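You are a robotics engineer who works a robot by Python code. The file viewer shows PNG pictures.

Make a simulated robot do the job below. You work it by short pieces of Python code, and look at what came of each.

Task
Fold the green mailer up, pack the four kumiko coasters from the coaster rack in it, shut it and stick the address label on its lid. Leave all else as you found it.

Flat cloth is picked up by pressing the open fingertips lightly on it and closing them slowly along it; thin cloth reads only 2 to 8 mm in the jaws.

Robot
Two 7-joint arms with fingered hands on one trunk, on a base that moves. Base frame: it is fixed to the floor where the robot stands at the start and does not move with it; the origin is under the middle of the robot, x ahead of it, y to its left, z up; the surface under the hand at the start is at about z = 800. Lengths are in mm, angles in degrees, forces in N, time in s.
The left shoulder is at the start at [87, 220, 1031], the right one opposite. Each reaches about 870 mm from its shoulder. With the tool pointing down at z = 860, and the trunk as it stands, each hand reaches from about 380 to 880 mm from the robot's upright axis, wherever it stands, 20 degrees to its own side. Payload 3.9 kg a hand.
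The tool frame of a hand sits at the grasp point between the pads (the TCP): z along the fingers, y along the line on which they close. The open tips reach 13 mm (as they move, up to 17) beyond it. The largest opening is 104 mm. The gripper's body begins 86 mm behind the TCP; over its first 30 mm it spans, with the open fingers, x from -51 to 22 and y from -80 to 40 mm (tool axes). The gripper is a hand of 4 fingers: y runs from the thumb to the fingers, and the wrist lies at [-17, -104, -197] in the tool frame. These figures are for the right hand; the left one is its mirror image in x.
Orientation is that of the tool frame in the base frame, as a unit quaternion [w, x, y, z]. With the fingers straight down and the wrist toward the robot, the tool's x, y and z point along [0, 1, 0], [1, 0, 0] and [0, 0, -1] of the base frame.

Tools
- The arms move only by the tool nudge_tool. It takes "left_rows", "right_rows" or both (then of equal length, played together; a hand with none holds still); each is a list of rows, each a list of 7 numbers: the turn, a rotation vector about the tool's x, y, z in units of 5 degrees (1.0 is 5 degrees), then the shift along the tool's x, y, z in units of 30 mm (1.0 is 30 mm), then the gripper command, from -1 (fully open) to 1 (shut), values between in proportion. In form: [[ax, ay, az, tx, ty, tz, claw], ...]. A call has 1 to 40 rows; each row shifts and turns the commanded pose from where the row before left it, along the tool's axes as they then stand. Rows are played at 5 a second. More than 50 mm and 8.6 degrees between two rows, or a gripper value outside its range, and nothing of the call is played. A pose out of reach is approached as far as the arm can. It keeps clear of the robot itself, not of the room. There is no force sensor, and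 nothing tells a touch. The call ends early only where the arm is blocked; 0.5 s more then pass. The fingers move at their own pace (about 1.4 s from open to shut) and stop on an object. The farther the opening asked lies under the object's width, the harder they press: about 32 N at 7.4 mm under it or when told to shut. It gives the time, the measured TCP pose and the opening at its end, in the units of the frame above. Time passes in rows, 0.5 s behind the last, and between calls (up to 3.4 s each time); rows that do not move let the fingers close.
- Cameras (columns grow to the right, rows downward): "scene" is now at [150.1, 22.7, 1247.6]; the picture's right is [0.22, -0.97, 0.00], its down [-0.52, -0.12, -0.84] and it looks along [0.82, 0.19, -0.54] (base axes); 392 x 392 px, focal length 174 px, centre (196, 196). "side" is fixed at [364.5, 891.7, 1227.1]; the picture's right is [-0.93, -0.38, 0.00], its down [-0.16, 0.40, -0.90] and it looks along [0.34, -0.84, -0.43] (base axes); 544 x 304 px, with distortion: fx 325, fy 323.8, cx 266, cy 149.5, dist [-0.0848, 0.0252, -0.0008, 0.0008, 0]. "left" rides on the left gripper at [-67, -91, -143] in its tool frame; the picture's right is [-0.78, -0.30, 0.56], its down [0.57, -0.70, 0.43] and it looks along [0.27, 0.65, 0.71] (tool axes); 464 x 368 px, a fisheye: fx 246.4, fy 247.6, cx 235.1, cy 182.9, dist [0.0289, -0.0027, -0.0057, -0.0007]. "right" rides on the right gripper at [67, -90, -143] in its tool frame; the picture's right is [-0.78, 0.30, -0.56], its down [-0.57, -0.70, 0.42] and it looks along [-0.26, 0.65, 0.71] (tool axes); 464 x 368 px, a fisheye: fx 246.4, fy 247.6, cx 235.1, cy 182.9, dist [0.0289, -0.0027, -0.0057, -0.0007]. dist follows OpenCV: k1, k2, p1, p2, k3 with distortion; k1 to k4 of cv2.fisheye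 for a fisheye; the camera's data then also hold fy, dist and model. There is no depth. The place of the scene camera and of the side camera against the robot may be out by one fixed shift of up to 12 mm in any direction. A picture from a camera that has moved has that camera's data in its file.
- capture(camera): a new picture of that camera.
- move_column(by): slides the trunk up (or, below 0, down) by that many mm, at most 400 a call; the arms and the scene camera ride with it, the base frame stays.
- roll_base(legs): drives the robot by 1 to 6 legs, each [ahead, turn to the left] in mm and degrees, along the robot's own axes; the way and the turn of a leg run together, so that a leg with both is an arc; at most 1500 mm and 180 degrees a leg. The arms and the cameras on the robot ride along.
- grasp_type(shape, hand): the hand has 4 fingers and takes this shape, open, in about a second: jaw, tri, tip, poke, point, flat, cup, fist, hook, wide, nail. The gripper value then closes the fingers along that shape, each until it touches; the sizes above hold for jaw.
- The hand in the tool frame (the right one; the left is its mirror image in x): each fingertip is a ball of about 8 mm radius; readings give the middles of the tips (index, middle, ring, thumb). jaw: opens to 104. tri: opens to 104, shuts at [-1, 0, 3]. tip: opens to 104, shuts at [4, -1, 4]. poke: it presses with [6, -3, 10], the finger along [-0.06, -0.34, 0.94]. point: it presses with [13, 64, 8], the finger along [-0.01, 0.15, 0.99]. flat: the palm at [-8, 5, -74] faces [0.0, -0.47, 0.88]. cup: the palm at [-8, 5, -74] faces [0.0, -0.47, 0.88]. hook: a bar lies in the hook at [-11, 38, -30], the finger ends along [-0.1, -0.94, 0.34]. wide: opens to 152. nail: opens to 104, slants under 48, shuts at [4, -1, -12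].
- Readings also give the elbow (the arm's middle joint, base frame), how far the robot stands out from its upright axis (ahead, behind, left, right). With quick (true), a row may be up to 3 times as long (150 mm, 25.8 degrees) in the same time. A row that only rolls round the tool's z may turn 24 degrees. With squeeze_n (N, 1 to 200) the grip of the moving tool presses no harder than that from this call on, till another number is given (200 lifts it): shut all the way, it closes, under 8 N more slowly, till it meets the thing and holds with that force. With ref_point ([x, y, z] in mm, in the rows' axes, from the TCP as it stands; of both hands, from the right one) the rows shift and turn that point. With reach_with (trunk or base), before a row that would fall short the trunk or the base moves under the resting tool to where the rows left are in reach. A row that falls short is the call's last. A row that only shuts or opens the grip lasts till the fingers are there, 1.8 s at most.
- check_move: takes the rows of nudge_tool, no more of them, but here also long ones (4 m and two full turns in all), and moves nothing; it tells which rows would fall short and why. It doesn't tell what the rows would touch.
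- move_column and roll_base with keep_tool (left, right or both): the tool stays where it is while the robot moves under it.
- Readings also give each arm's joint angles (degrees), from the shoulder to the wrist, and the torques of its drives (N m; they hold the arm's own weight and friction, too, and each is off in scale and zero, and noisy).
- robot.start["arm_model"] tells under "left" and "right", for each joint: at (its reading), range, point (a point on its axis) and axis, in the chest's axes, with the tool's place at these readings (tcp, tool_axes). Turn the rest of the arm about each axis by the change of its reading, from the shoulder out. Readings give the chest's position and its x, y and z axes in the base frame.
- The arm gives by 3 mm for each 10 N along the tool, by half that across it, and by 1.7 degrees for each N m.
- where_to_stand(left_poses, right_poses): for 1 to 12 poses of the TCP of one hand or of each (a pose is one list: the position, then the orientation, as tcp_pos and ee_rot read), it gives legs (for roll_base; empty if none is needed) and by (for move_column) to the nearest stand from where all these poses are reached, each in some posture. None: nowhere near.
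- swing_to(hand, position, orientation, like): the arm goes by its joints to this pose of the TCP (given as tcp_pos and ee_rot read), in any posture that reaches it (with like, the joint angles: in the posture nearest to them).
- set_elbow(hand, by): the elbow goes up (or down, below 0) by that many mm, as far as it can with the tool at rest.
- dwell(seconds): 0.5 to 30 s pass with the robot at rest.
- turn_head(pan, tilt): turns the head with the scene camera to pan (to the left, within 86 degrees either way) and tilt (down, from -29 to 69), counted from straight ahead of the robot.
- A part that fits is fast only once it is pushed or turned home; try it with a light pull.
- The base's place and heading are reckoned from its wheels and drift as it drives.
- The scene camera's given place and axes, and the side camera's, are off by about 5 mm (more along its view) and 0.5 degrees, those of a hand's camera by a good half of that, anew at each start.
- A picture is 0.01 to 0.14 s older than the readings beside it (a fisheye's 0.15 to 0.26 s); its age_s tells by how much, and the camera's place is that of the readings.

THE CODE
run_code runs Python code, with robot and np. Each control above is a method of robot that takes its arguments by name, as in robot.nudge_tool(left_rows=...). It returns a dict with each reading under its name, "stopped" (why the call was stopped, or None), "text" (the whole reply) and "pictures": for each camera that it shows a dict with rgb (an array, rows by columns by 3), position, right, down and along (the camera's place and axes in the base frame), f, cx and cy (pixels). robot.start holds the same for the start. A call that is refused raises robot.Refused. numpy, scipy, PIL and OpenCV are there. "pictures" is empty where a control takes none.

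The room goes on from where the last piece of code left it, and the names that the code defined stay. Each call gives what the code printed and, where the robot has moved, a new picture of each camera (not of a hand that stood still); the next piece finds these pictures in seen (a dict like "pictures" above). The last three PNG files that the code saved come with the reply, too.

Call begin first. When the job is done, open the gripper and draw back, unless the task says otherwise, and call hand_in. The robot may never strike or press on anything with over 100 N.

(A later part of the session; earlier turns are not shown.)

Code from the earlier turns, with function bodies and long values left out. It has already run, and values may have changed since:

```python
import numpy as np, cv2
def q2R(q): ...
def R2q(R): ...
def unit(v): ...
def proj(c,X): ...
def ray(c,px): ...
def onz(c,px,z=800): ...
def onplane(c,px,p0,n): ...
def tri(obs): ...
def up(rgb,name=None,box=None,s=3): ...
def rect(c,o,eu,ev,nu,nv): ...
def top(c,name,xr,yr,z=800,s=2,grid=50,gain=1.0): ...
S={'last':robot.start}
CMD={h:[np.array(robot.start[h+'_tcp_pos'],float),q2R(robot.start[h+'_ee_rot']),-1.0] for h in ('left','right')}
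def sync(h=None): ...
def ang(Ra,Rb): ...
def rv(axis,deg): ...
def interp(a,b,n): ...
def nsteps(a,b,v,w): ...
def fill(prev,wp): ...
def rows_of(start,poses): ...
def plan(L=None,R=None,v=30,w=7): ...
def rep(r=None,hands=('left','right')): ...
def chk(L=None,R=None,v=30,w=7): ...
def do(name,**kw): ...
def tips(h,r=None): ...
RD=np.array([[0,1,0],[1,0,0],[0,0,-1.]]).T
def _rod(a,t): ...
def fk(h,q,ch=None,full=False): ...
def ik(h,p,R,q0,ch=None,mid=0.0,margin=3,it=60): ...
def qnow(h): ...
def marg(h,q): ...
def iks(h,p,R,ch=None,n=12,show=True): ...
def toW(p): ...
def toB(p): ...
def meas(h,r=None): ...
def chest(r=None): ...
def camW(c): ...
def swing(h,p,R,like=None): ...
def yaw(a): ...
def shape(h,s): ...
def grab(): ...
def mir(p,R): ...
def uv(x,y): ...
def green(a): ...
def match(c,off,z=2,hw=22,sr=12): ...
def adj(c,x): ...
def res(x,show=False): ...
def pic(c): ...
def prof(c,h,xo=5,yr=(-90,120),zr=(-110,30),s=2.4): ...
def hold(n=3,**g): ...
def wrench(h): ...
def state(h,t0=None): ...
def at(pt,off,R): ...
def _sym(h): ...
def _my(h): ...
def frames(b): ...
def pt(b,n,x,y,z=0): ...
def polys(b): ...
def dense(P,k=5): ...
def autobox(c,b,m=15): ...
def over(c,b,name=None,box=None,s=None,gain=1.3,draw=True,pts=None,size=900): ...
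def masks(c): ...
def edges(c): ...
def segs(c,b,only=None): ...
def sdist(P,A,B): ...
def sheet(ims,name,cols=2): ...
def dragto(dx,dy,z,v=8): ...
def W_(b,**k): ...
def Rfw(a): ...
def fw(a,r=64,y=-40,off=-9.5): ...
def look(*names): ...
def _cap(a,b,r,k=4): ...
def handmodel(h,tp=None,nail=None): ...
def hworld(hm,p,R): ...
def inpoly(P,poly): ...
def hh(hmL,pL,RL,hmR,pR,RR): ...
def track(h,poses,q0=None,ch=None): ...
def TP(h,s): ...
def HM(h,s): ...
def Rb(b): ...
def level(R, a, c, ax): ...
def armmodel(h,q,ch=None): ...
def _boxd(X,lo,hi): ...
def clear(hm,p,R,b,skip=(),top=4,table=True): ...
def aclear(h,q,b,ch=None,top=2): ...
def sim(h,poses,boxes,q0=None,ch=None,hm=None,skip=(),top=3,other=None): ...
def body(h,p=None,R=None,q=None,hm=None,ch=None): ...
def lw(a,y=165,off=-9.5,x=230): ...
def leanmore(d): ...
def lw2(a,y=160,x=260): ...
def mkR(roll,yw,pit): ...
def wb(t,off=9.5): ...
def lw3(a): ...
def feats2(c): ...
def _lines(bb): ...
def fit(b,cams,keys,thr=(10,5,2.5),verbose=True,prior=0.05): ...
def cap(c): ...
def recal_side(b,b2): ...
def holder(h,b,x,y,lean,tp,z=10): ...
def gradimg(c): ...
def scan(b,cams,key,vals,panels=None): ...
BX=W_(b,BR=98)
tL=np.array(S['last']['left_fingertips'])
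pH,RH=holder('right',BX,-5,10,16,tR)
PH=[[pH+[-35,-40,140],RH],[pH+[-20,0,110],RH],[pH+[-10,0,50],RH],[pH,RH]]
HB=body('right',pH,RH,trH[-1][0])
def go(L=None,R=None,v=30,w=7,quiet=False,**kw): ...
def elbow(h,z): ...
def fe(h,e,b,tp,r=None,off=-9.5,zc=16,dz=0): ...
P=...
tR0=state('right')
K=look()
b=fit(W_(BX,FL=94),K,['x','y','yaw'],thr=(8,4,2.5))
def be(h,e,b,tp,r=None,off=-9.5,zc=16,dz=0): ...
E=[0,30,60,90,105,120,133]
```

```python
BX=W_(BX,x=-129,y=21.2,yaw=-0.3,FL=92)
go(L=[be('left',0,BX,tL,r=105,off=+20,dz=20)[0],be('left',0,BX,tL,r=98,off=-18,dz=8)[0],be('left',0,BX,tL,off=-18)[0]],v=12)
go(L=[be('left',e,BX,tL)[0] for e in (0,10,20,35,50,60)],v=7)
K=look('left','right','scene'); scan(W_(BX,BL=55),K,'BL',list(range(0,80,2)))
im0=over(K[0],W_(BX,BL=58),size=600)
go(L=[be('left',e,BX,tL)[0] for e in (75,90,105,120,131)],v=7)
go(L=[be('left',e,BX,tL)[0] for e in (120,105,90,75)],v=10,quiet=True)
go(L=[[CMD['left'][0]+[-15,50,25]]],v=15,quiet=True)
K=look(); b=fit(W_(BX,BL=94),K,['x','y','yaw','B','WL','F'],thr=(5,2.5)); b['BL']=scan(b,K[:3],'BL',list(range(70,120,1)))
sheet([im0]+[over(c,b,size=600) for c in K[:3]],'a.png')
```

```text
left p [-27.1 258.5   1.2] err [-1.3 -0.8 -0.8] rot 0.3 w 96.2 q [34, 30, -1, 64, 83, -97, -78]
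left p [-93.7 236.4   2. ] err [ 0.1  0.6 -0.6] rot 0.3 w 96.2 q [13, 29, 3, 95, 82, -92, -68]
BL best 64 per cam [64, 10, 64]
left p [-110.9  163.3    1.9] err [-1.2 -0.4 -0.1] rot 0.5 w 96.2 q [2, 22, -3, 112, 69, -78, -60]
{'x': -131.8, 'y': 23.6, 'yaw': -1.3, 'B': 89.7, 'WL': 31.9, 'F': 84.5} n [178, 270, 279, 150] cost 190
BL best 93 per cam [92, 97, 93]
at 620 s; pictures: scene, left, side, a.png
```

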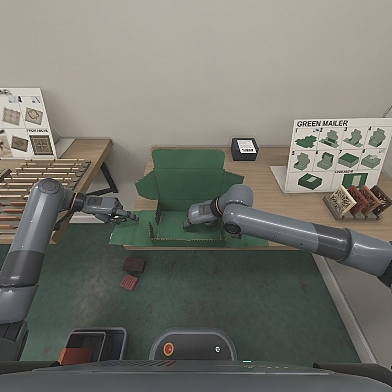

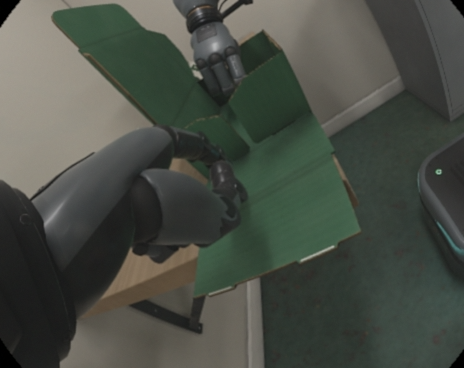

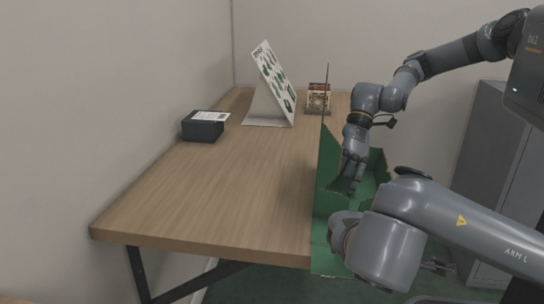

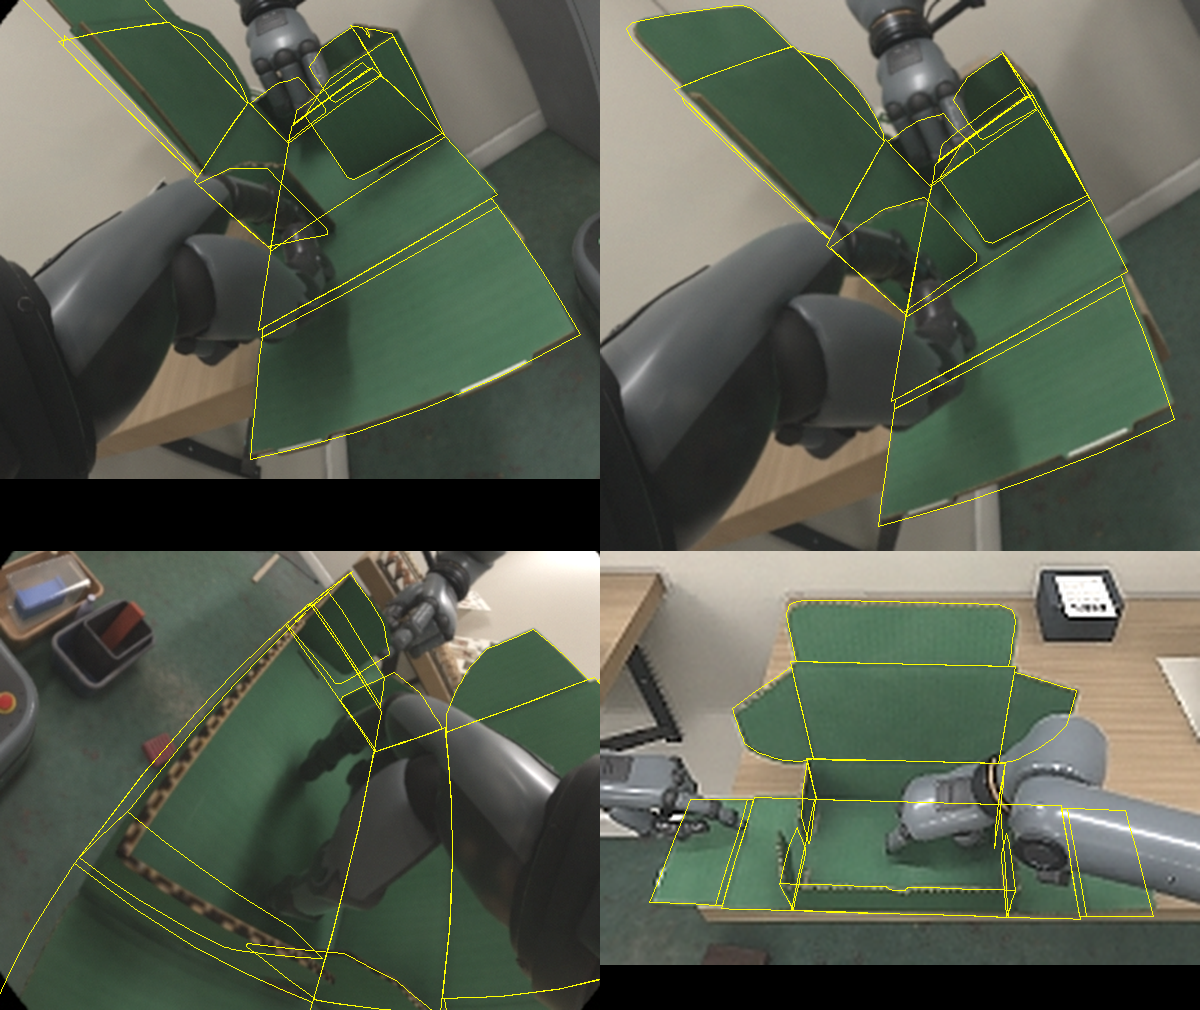

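```python
pm,Rm=meas('right')
go(R=[[pm+[-3,0,15]],[pm+[-12,0,60]],[pm+[-22,-10,115]],[(-150,-230,150),yaw(60)@RD]],L=[[CMD['left'][0]+[-10,20,60]],[(-150,270,150),yaw(-60)@RD]],v=15)
K=look(); b=fit(BX,K,['x','y','yaw','B','lid','WL','WR','F'],thr=(6,3,2))
for n in ('FL','FR','BL','BR'): b[n]=scan(b,K,n,list(range(65,120,1)))
sheet([over(c,b,size=700) for c in K],'a.png')
```

```text
left p [-150.9  270.7  149.7] err [-0.9  0.7 -0.3] rot 0.2 w 96.2 q [8, 41, 10, 128, 75, -98, -26]
right p [-150.7 -228.9  150.2] err [-0.7  1.1  0.2] rot 0.1 w 80.2 q [30, 101, -34, 132, 109, -44, -22]
{'x': -129.3, 'y': 19.6, 'yaw': -0.1, 'B': 87.9, 'lid': 4.9, 'WL': 37.0, 'WR': 5.2, 'F': 81.8} n [225, 375, 428, 189] cost 182
FL best 74 per cam [72, 79, 74, 79]
FR best 93 per cam [96, 90, 94, 118]
BL best 90 per cam [90, 94, 89, 83]
BR best 101 per cam [113, 101, 100, 79]
at 627 s; pictures: scene, right, left, side, a.png
```

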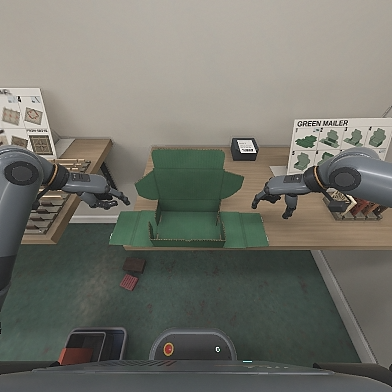

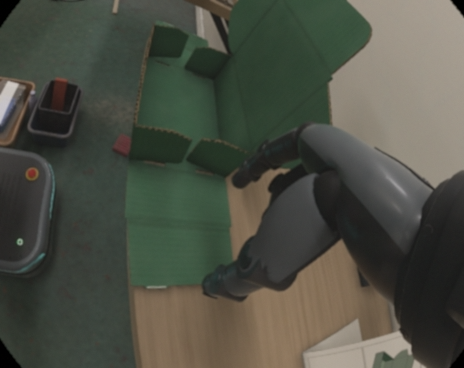

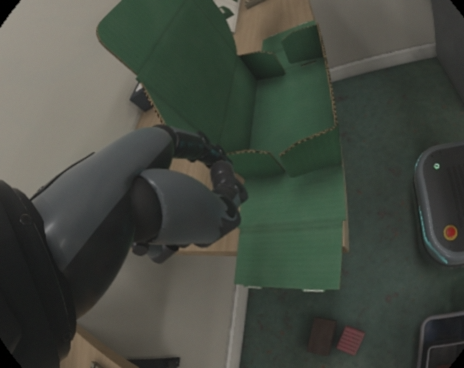

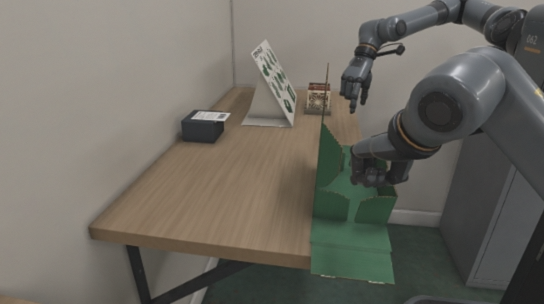

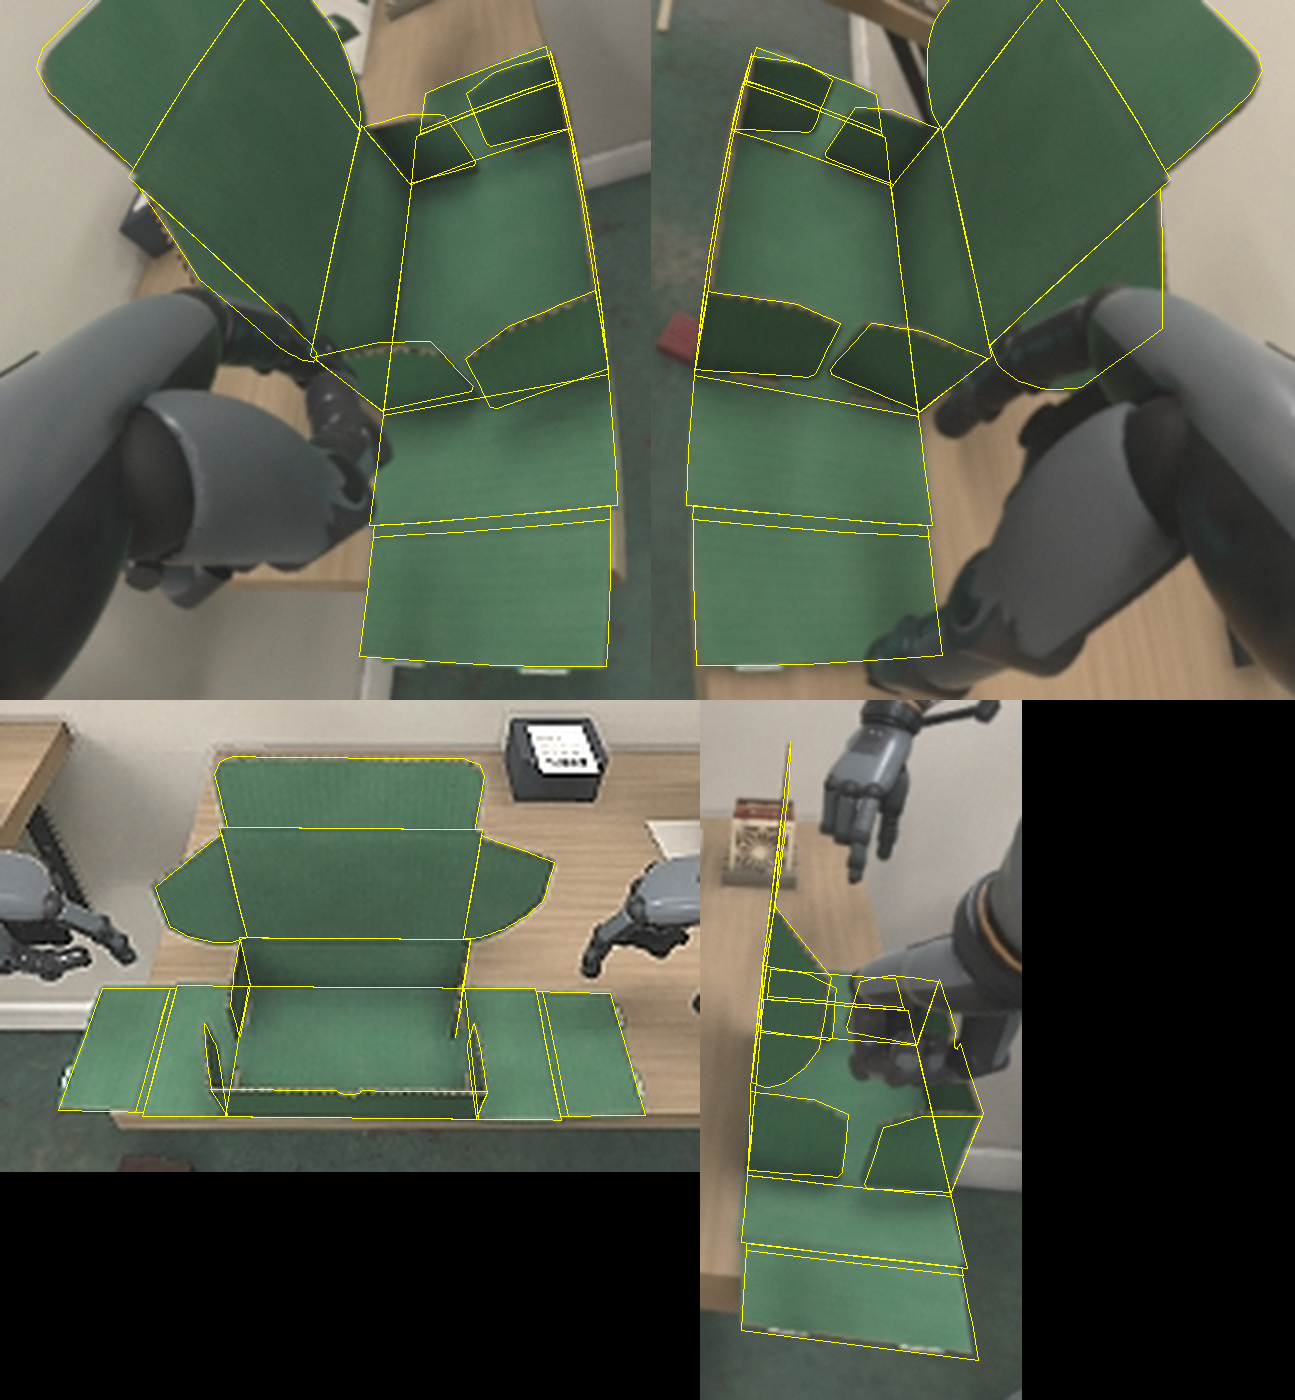

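```python
b['F']=scan(b,K,'F',[float(v) for v in np.arange(76,95,0.5)],['F','FR','FL'])
BX=W_(b,FL=75,FR=93,BL=91,BR=100,WR=0,B=89,lid=2)
shape('right','nail'); shape('left','tip'); do('dwell',seconds=0.6); hold(5,right=0.1,left=-0.45)
tR=np.array(S['last']['right_fingertips']); tL=np.array(S['last']['left_fingertips'])
RRn=yaw(20)@rv([0,1,0],7)@RD
pR=pt(BX,'floor',92,-245)
P=[[at((*pR[:2],70),tR[0],RRn),RRn],[at((*pR[:2],14),tR[0],RRn),RRn]]
tr=sim('right',P+[[at((pR[0]-55,pR[1],8),tR[0],RRn),RRn]],BX,skip=['table','IR'])
go(R=P,v=20); tR0=state('right')
go(R=[[at((*pR[:2],7),tR[0],RRn)]],v=4,quiet=True); state('right',tR0)
go(R=[[at((pR[0]-52,pR[1],7),tR[0],RRn)]],v=5,quiet=True); state('right',tR0)
go(R=[[CMD['right'][0]+[4,0,4]],[CMD['right'][0]+[0,0,80]]],v=15,quiet=True)
K=look(); b=fit(W_(BX,x=-138,y=19,yaw=-6),K,['x','y','yaw'],thr=(15,8,4,2))
sheet([over(c,b,size=600) for c in K],'a.png')
print(pt(b,'IR',-72,-265))
```

```text
F best 83.0 per cam [82.5, 84.0, 80.5, 83.0]
right nail [[12.1, 58.4, 2.9], [-10.3, -2.9, -45.9], [-30.2, -7.2, -54.6], [-0.2, -59.1, 0.2]]
left tip [[-12.1, 57.9, 3.0], [11.3, -4.2, -46.4], [30.6, -7.4, -54.2], [-1.9, -55.4, 2.2]]
right w 46.8 [[9.4, 30.0, -12.0], [-10.7, -4.2, -45.4], [-30.2, -7.2, -54.6], [-0.1, -31.8, -13.6]]
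left w 74.9 [[-11.2, 44.2, 4.6], [10.6, -4.2, -44.1], [30.6, -7.4, -54.2], [-0.4, -46.6, 3.4]]
  [35, 77, -50, 119, 58, -54, 35] m24  [('wr-WR', 117), ('fore-WR', 126)] [('palm-WR', 54), ('f0-WR', 58), ('t0-SR', 72)] 
  [31, 72, -53, 114, 51, -50, 36] m29  [('wr-WR', 103), ('fore-WR', 119)] [('t0-SR', 35), ('f0-SR', 37), ('t0-OR', 41)] 
  [22, 78, -50, 124, 44, -48, 42] m19  [('wr-WR', 136), ('fore-IR', 143)] [('f0-SR', 21), ('f0-OR', 29), ('t0-SR', 30)] 
right p [ -64.  -245.8    5.1] err [-0.2 -0.7 -0.6] rot 0.5 w 46.8 q [30, 72, -52, 114, 51, -51, 36]
right cmd [ -63.9 -245.     5.7] err [-0.2 -0.7 -0.6] tipz [13.2 50.6 60.1 22.7] 
right cmd [ -63.9 -245.    -1.3] err [ 0.2  1.2 -0.1] tipz [ 6.8 44.1 53.6 16. ] F [-2.3  0.1  0.3]
right cmd [-115.9 -245.    -1.3] err [ 0.2  0.7 -0.5] tipz [ 7.3 43.7 53.2 15.6] F [-6.  -2.   2.6]
{'x': -141.7, 'y': 24.7, 'yaw': -6.3} n [409, 575, 472, 202] cost 302
[-242.57486585 -230.70604854    1.3       ]
at 641 s; pictures: scene, right, left, side, a.png
```

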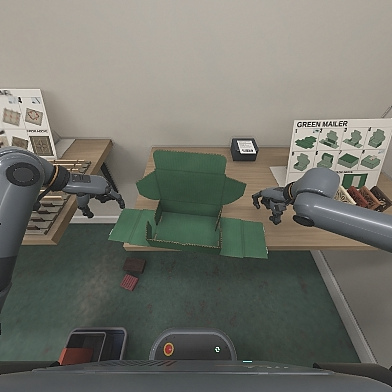

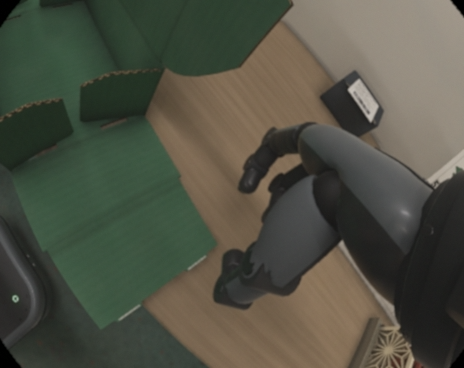

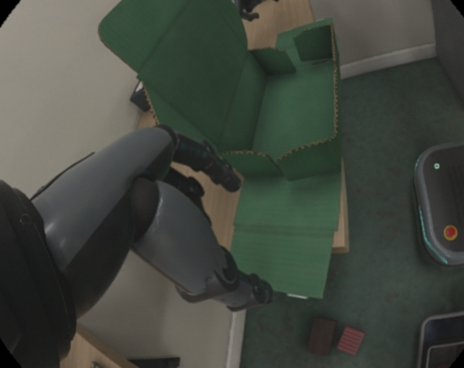

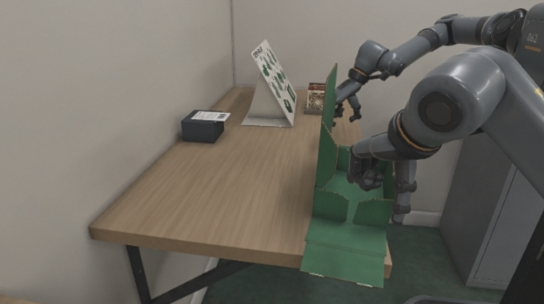

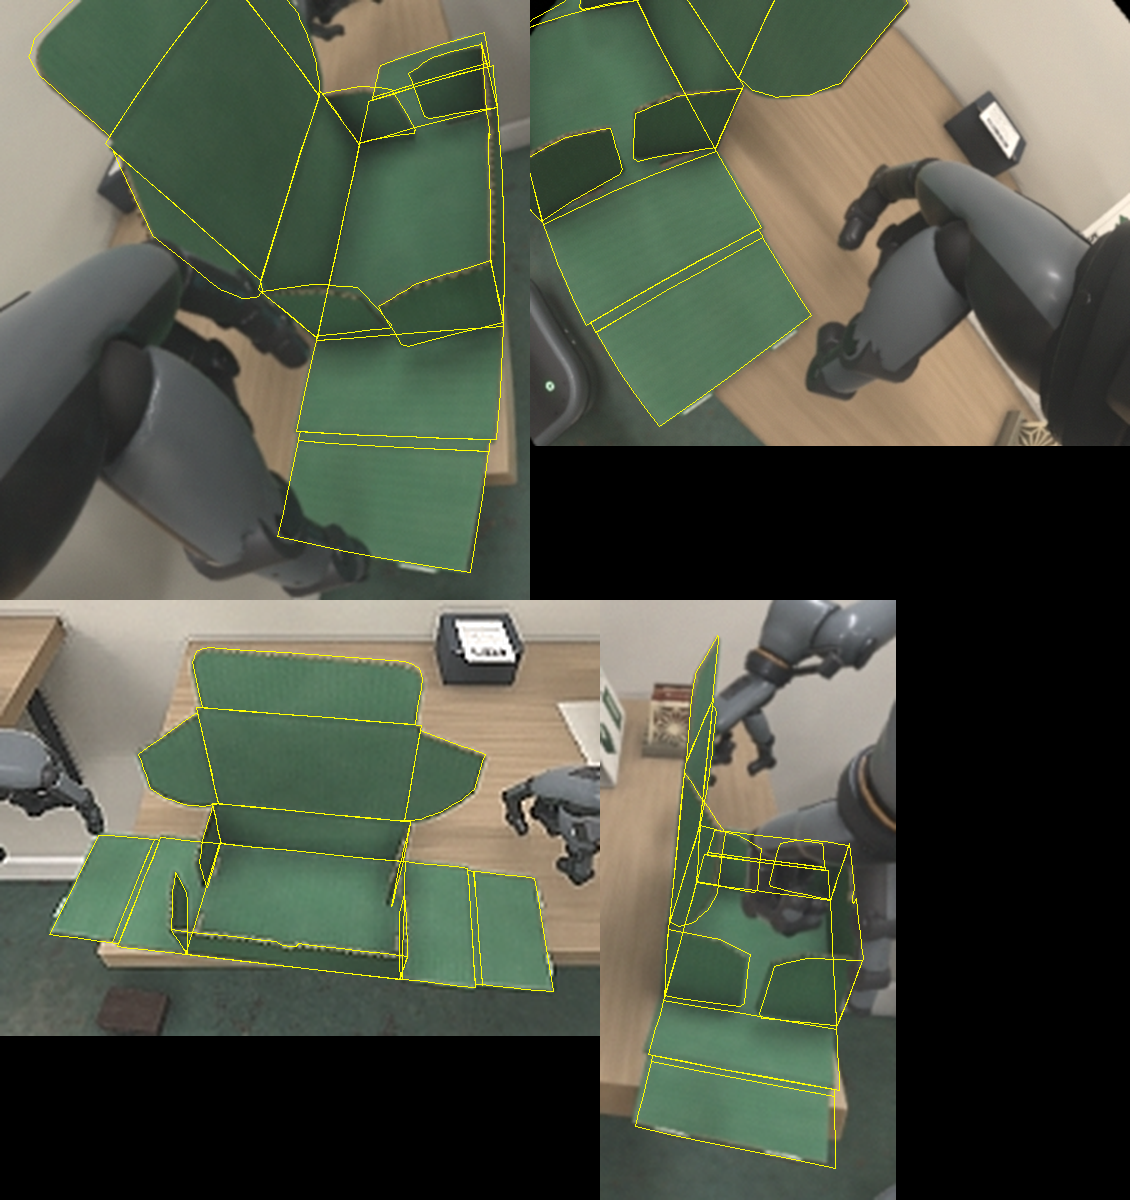

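```python
BX=b
hold(4,left=-0.17); tL=np.array(S['last']['left_fingertips'])
pH,RH=holder('left',BX,-5,18,22,tL)
PH=[[pH+[-50,60,150],RH],[pH+[-35,5,110],RH],[pH+[-12,0,50],RH],[pH+[-2,0,10],RH]]
trH=sim('left',PH+[[pH,RH]],BX,skip=['floor','table'])
HB=body('left',pH,RH,trH[-1][0])
def sw(h,b,al,be_):
    k='L' if h=='left' else 'R'; return W_(b,**{'O'+k:al,'S'+k:be_/2,'I'+k:be_/2})
def sideA(h,b,tp,al,be_,x=-55,y=268,off=-9.5):
    s=1 if h=='left' else -1; bb=sw(h,b,al,be_); t=al+be_
    R=Rb(b)@yaw(-s*np.interp(t,[0,60],[72,88]))@rv([0,1,0],np.interp(t,[0,110,150],[-30,-5,5]))@RD
    return [at(pt(bb,'IL' if s>0 else 'IR',x,s*y,off),tp[3],R),R],bb
ST=[(0,0,-55),(6,5,-55),(15,12,-55),(28,18,-45),(42,18,-30),(56,18,-18),(70,18,-12),(82,18,-12),(90,22,-12),(90,38,-12),(90,55,-12)]
PA=[sideA('right',BX,tR,a,c,x) for a,c,x in ST]
P0_=[sideA('right',BX,tR,0,0,-68,305,off=60)[0],sideA('right',BX,tR,0,0,-68,305,off=-15)[0],sideA('right',BX,tR,0,0,-55,268,off=-15)[0]]
tr=sim('right',P0_+[p[0] for p in PA],[BX]*3+[p[1] for p in PA],other=HB,top=4)
```

```text
left w 59.2 [[-10.1, 37.6, 4.3], [10.4, -3.6, -45.9], [30.6, -7.4, -54.2], [0.2, -39.1, 2.3]]
  [8, 42, -3, 141, 79, -87, -51] m3 UNREACH 2 0 [('wr-WL', 159), ('wr-T', 175)] [('t3-FL', 78), ('t0-F', 79), ('t3-WL', 79)] 
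  [10, 31, -15, 137, 63, -87, -52] m7  [('wr-WL', 105), ('wr-T', 122)] [('t3-FL', 48), ('th-FL', 53), ('t0-F', 55)] 
  [11, 37, -23, 129, 63, -74, -56] m15  [('wr-WL', 51), ('wr-lid', 99)] [('t3-BL', 17), ('th-BL', 19), ('th-FL', 31)] 
  [11, 40, -28, 123, 64, -66, -59] m20  [('wr-WL', 32), ('wr-FL', 87)] [('th-BL', 12), ('t3-BL', 13), ('t3-OL', 24)] 
  [13, 42, -31, 122, 65, -63, -59] m21  [('wr-WL', 30), ('wr-FL', 78)] [('th-BL', 11), ('t3-BL', 13), ('t3-OL', 18)] 
  [-12, 106, -40, 124, 21, 37, 32] m19  [('wr-table', 157), ('fore-table', 173)] [('th-IR', 55), ('t3-IR', 55), ('th-table', 63), ('t3-table', 67)] ('f0', 'f0', 228)
  [-7, 89, -47, 112, 4, 36, 38] m32  [('wr-table', 93), ('fore-table', 126)] [('t0-IR', 5), ('f1-IR', 7), ('f2-IR', 9), ('f2-table', 10)] ('f0', 'f0', 222)
  [-1, 84, -50, 112, 0, 31, 43] m31  [('wr-table', 83), ('fore-table', 106)] [('th-IR', -2), ('t0-IR', 5), ('t3-IR', 6), ('f1-IR', 6)] ('f0', 'f0', 184)
  [-2, 85, -49, 113, 0, 30, 43] m30  [('wr-table', 87), ('fore-table', 107)] [('th-IR', -2), ('t3-IR', 0), ('t0-IR', 10), ('f1-IR', 11)] ('f0', 'f0', 184)
  [1, 89, -50, 115, -4, 31, 49] m28  [('wr-table', 104), ('fore-table', 108)] [('t3-IR', 0), ('th-IR', 0), ('f2-IR', 13), ('f1-IR', 14)] ('f0', 'f0', 182)
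  [7, 94, -51, 118, -12, 32, 60] m26  [('fore-table', 115), ('wr-IR', 129)] [('t3-IR', 0), ('th-IR', 4), ('f2-IR', 15), ('f1-IR', 17)] ('f0', 'f0', 176)
  [19, 95, -54, 118, -25, 36, 76] m26  [('fore-table', 131), ('wr-IR', 132)] [('t3-IR', 0), ('th-IR', 7), ('f2-IR', 17), ('f1-IR', 18)] ('f0', 'f0', 164)
  [31, 91, -57, 116, -35, 40, 90] m28  [('wr-IR', 134), ('fore-IR', 143)] [('t3-IR', 0), ('th-IR', 9), ('f1-IR', 17), ('f2-IR', 17)] ('f0', 'f0', 151)
  [42, 88, -62, 115, -44, 41, 104] m29  [('wr-WR', 130), ('wr-IR', 137)] [('t3-IR', 0), ('th-IR', 10), ('f1-IR', 15), ('f2-IR', 15)] ('f0', 'f2', 131)
  [56, 84, -71, 114, -51, 40, 115] m30  [('wr-WR', 108), ('fore-WR', 112)] [('t3-IR', 0), ('th-IR', 10), ('f2-IR', 14), ('f1-IR', 14)] ('f0', 'palm', 102)
  [70, 80, -83, 113, -53, 38, 123] m30  [('fore-WR', 85), ('wr-WR', 95)] [('t3-IR', 0), ('th-IR', 10), ('f2-IR', 12), ('f1-IR', 13)] ('f0', 'palm', 76)
  [83, 75, -96, 112, -52, 34, 127] m31  [('fore-WR', 67), ('wr-T', 72)] [('t3-IR', 0), ('th-IR', 9), ('f2-IR', 12), ('f1-IR', 12)] ('f0', 'palm', 54)
  [93, 69, -106, 110, -52, 32, 131] m33  [('wr-T', 49), ('fore-WR', 56)] [('t3-IR', 0), ('th-IR', 8), ('f2-IR', 12), ('f1-IR', 12)] ('f0', 'palm', 34)
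  [99, 62, -112, 107, -52, 31, 136] m35  [('wr-T', 28), ('fore-T', 35)] [('t3-IR', 0), ('th-IR', 7), ('f2-IR', 13), ('f1-IR', 14)] ('f0', 'palm', 11)
at 642 s; pictures: scene, left, side
```

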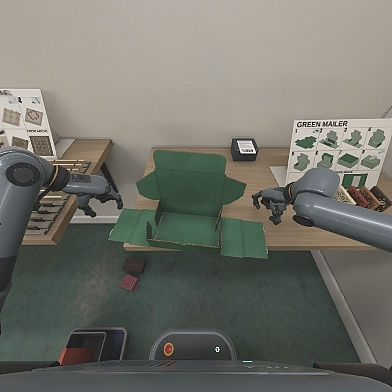

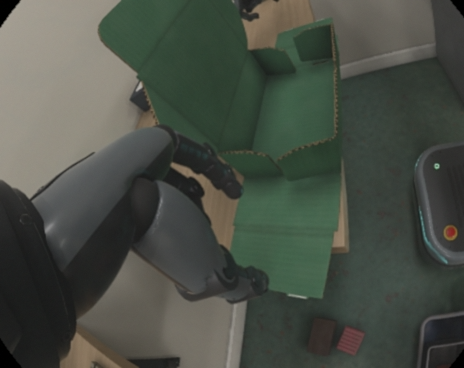

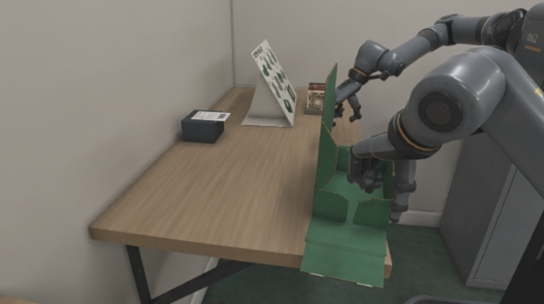

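```python
do('move_column',by=50); do('roll_base',legs=[[-30,0]]); sync(); print(chest()[0])
K=look(); b=fit(BX,K[:3],['x','y','yaw'],thr=(6,3,2)); BX=b
pH,RH=holder('left',BX,-5,18,22,tL)
PH=[[pH+[-45,60,140],RH],[pH+[-30,5,105],RH],[pH+[-12,0,50],RH],[pH+[-2,0,10],RH]]
go(L=PH,v=20); tL0=state('left'); go(L=[[pH+[0,0,-7]]],v=4,quiet=True); state('left',tL0)
P0_=[sideA('right',BX,tR,0,0,-68,305,off=70)[0],sideA('right',BX,tR,0,0,-68,305,off=-14)[0],sideA('right',BX,tR,0,0,-55,268,off=-14)[0]]
go(R=P0_[:1],v=25); print(aclear('right',qnow('right'),BX))
go(R=P0_[1:],v=10); print(aclear('right',qnow('right'),BX),tips('right'))
```

```text
[-643.6868429     3.66283449  411.3       ]
{'x': -140.7, 'y': 24.9, 'yaw': -6.5} n [445, 497, 385] cost 179
left p [-131.    80.1   27.6] err [1.5 0.2 1.3] rot 0.3 w 59.2 q [11, 28, -24, 112, 60, -70, -71]
left cmd [-132.5   79.9   26.3] err [1.5 0.2 1.3] tipz [22.9 73.6 88.5 22.4] 
left cmd [-130.5   79.9    9.3] err [-1.3 -1.5  9.4] tipz [13.4 64.8 79.8 13.5] F [  7.3  -1.2 -16.2]
right p [-230.9 -242.6   74.2] err [-2.  -3.5 -1.2] rot 0.5 w 47.2 q [-15, 84, -11, 116, 151, -38, -94]
[('wr-table', 155), ('wr-rack', 201)]
right p [-212.6 -206.1   -9.2] err [-0.9 -2.3 -0.6] rot 0.2 w 47.2 q [-5, 66, -23, 108, 131, -38, -89]
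[('wr-table', 74), ('wr-IR', 123)] [[-213.97471948 -183.46810245   15.89597693]
 [-213.94376325 -234.51661253   27.98889466]
 [-199.2299324  -249.1786252    34.50184839]
 [-226.74975213 -237.35062152  -13.40355685]]
at 657 s; pictures: scene, right, left, side
```

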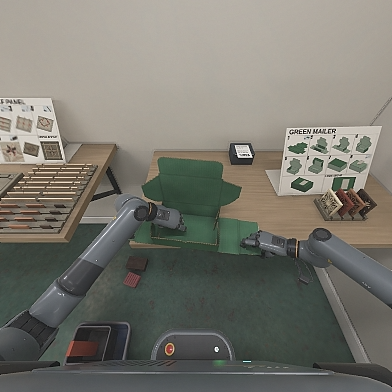

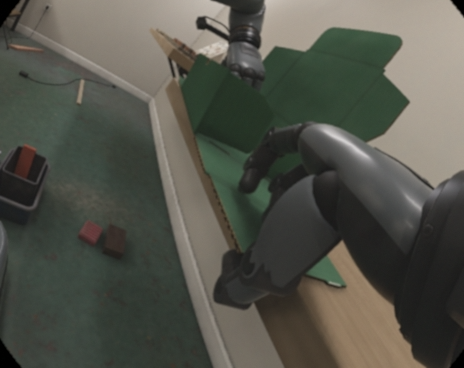

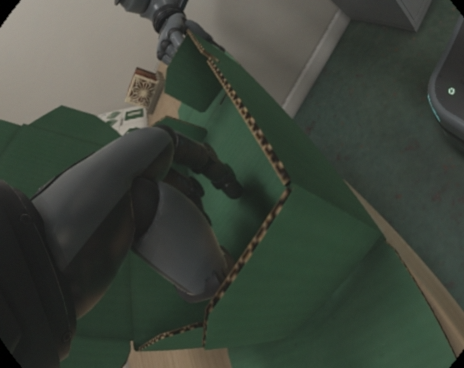

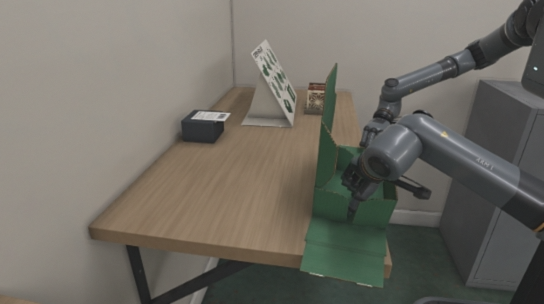

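```python
PA=[sideA('right',BX,tR,a,c,x) for a,c,x in ST]
go(R=[p[0] for p in PA[:5]],v=8); state('left',tL0)
K=look(); b=fit(PA[4][1],K,['x','y','yaw','OR','SR','IR'],thr=(12,6,2.5))
T=frames(b); print(((tips('right')[3]-T['IR'][1])@T['IR'][0]).round(1))
sheet([over(c,b,size=700) for c in K],'a.png')
```

```text
right p [-192.1 -160.3  104.6] err [-1.2 -1.5  0.5] rot 0.3 w 46.5 q [20, 78, -33, 121, 117, -46, -59]
left cmd [-130.5   79.9    9.3] err [-0.1 -1.2  8.7] tipz [12.5 64.1 79.2 14.2] F [  3.4  -4.  -14.5]
{'x': -139.1, 'y': 24.7, 'yaw': -6.6, 'OR': 40.4, 'SR': 17.0, 'IR': -0.7} n [415, 314, 283, 274] cost 318
[ -32.3 -270.2   -6.1]
at 661 s; pictures: scene, right, side, a.png
```

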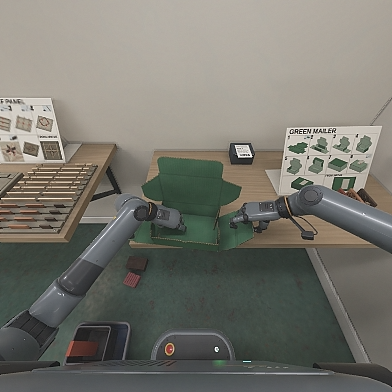

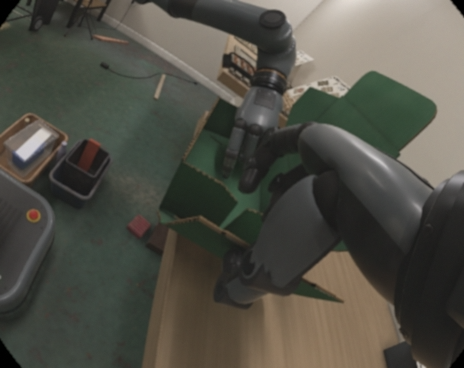

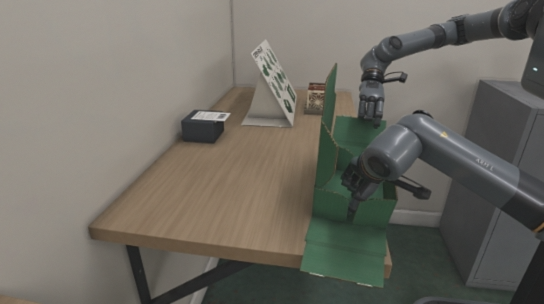

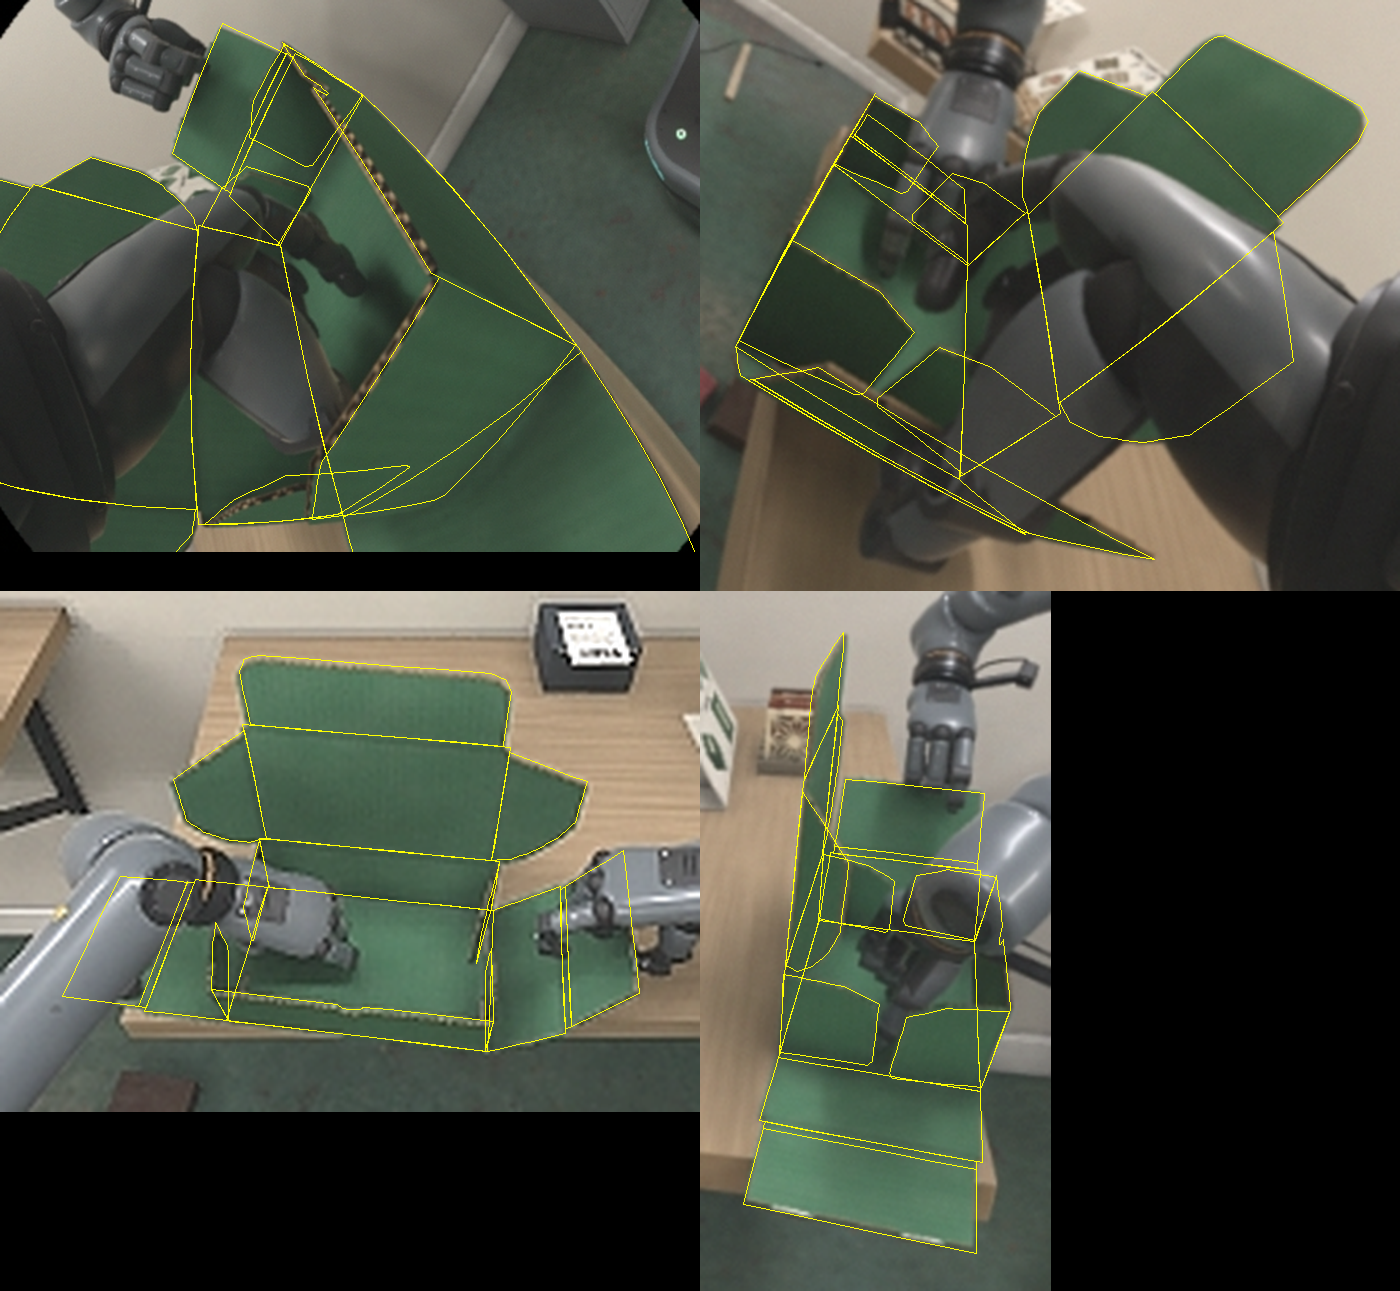

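```python
BX=W_(BX,x=b['x'],y=b['y'],yaw=b['yaw'])
PA=[sideA('right',BX,tR,a,c,x,y=266) for a,c,x in ST]
go(R=[p[0] for p in PA[5:9]],v=7); state('left',tL0); print(aclear('right',qnow('right'),BX))
K=look(); b=fit(PA[8][1],K,['x','y','yaw','OR','SR','B','WR'],thr=(12,6,2.5))
T=frames(b); print(((tips('right')[3]-T['IR'][1])@T['IR'][0]).round(1), b['SR']+b['IR'])
sheet([over(c,b,size=700) for c in K],'a.png')
```

```text
right p [-159.9  -46.8  134.6] err [-1.5 -0.5 -0.3] rot 0.4 w 47.6 q [44, 61, -52, 122, 86, -53, -22]
left cmd [-130.5   79.9    9.3] err [ 0.1 -1.4  9. ] tipz [12.8 64.4 79.5 13.4] F [  0.7  -2.4 -13.3]
[('wr-T', 69), ('wr-WR', 88)]
{'x': -137.4, 'y': 24.9, 'yaw': -6.1, 'OR': 84.7, 'SR': 18.3, 'B': 90.0, 'WR': 11.3} n [272, 288, 212, 280] cost 285
[ -17.1 -267.5   -6.8] 29.28175303430838
at 667 s; pictures: scene, right, side, a.png
```

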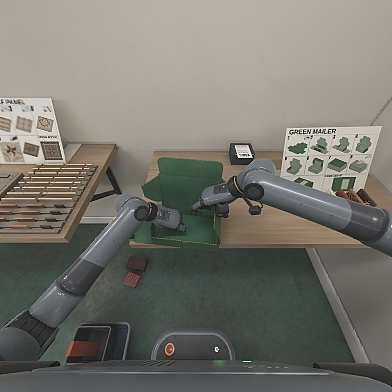

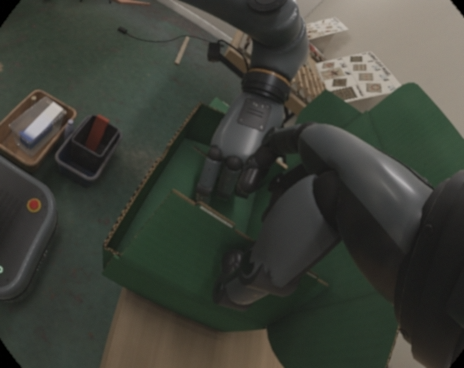

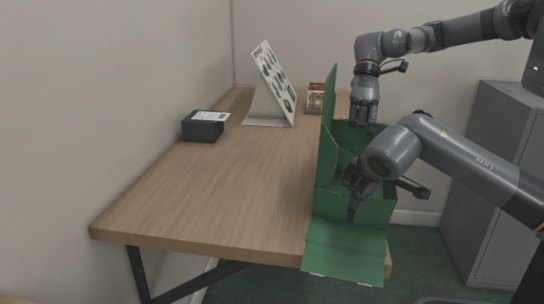

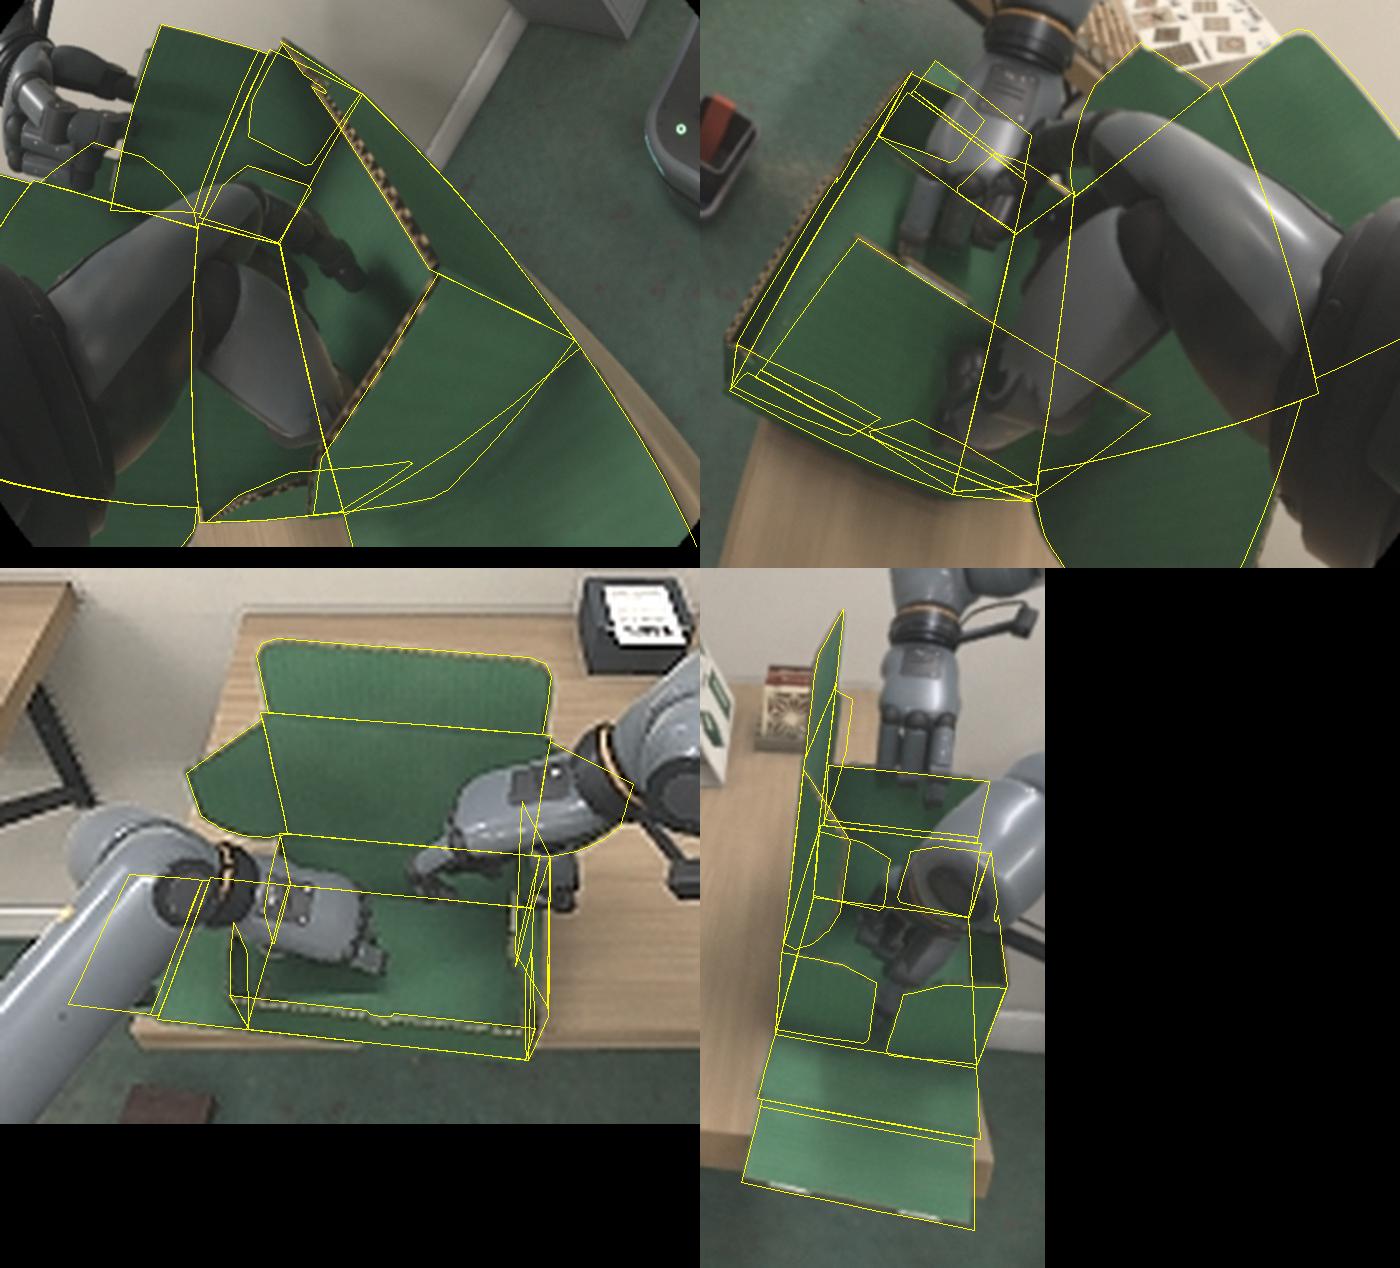

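```python
BX=W_(BX,x=-138.5,y=24.8,yaw=-6.3)
P=[sideA('right',BX,tR,a,c,-12,y=266)[0] for a,c in ((90,35),(90,48))]
go(R=P,v=6); print(aclear('right',qnow('right'),BX), hh(body('left'),np.zeros(3),np.eye(3),body('right'),np.zeros(3),np.eye(3)))
K=look(); b=fit(sw('right',BX,89,48),K,['OR','SR','IR'],thr=(10,5,2.5))
ims=[over(c,b,size=600) for c in K[:2]]
# back out up and to the right so the index clears the panel's end
P=[sideA('right',BX,tR,a,c,-12,y=266)[0] for a,c in ((90,30),(82,20),(72,18))]
go(R=P,v=8,quiet=True)
K=look(); b=fit(sw('right',BX,72,25),K,['OR','SR'],thr=(15,6,2.5))
print(clear(handmodel('right'),*meas('right'),b))
sheet(ims+[over(c,b,size=600) for c in K],'a.png')
```

```text
right p [-156.3  -24.   119.8] err [-1.6 -2.1  0.9] rot 0.3 w 46.7 q [49, 54, -57, 118, 79, -58, -16]
[('wr-T', 34), ('wr-lid', 66)] ('palm', 'f0', 20)
{'OR': 88.3, 'SR': 45.4, 'IR': 5.7} n [280, 208, 195, 276] cost 285
{'OR': 70.2, 'SR': 5.7} n [343, 377, 226, 255] cost 377
[('t3-IR', -3), ('th-IR', 7), ('f1-IR', 16), ('f2-IR', 16)]
at 672 s; pictures: scene, right, side, a.png
```

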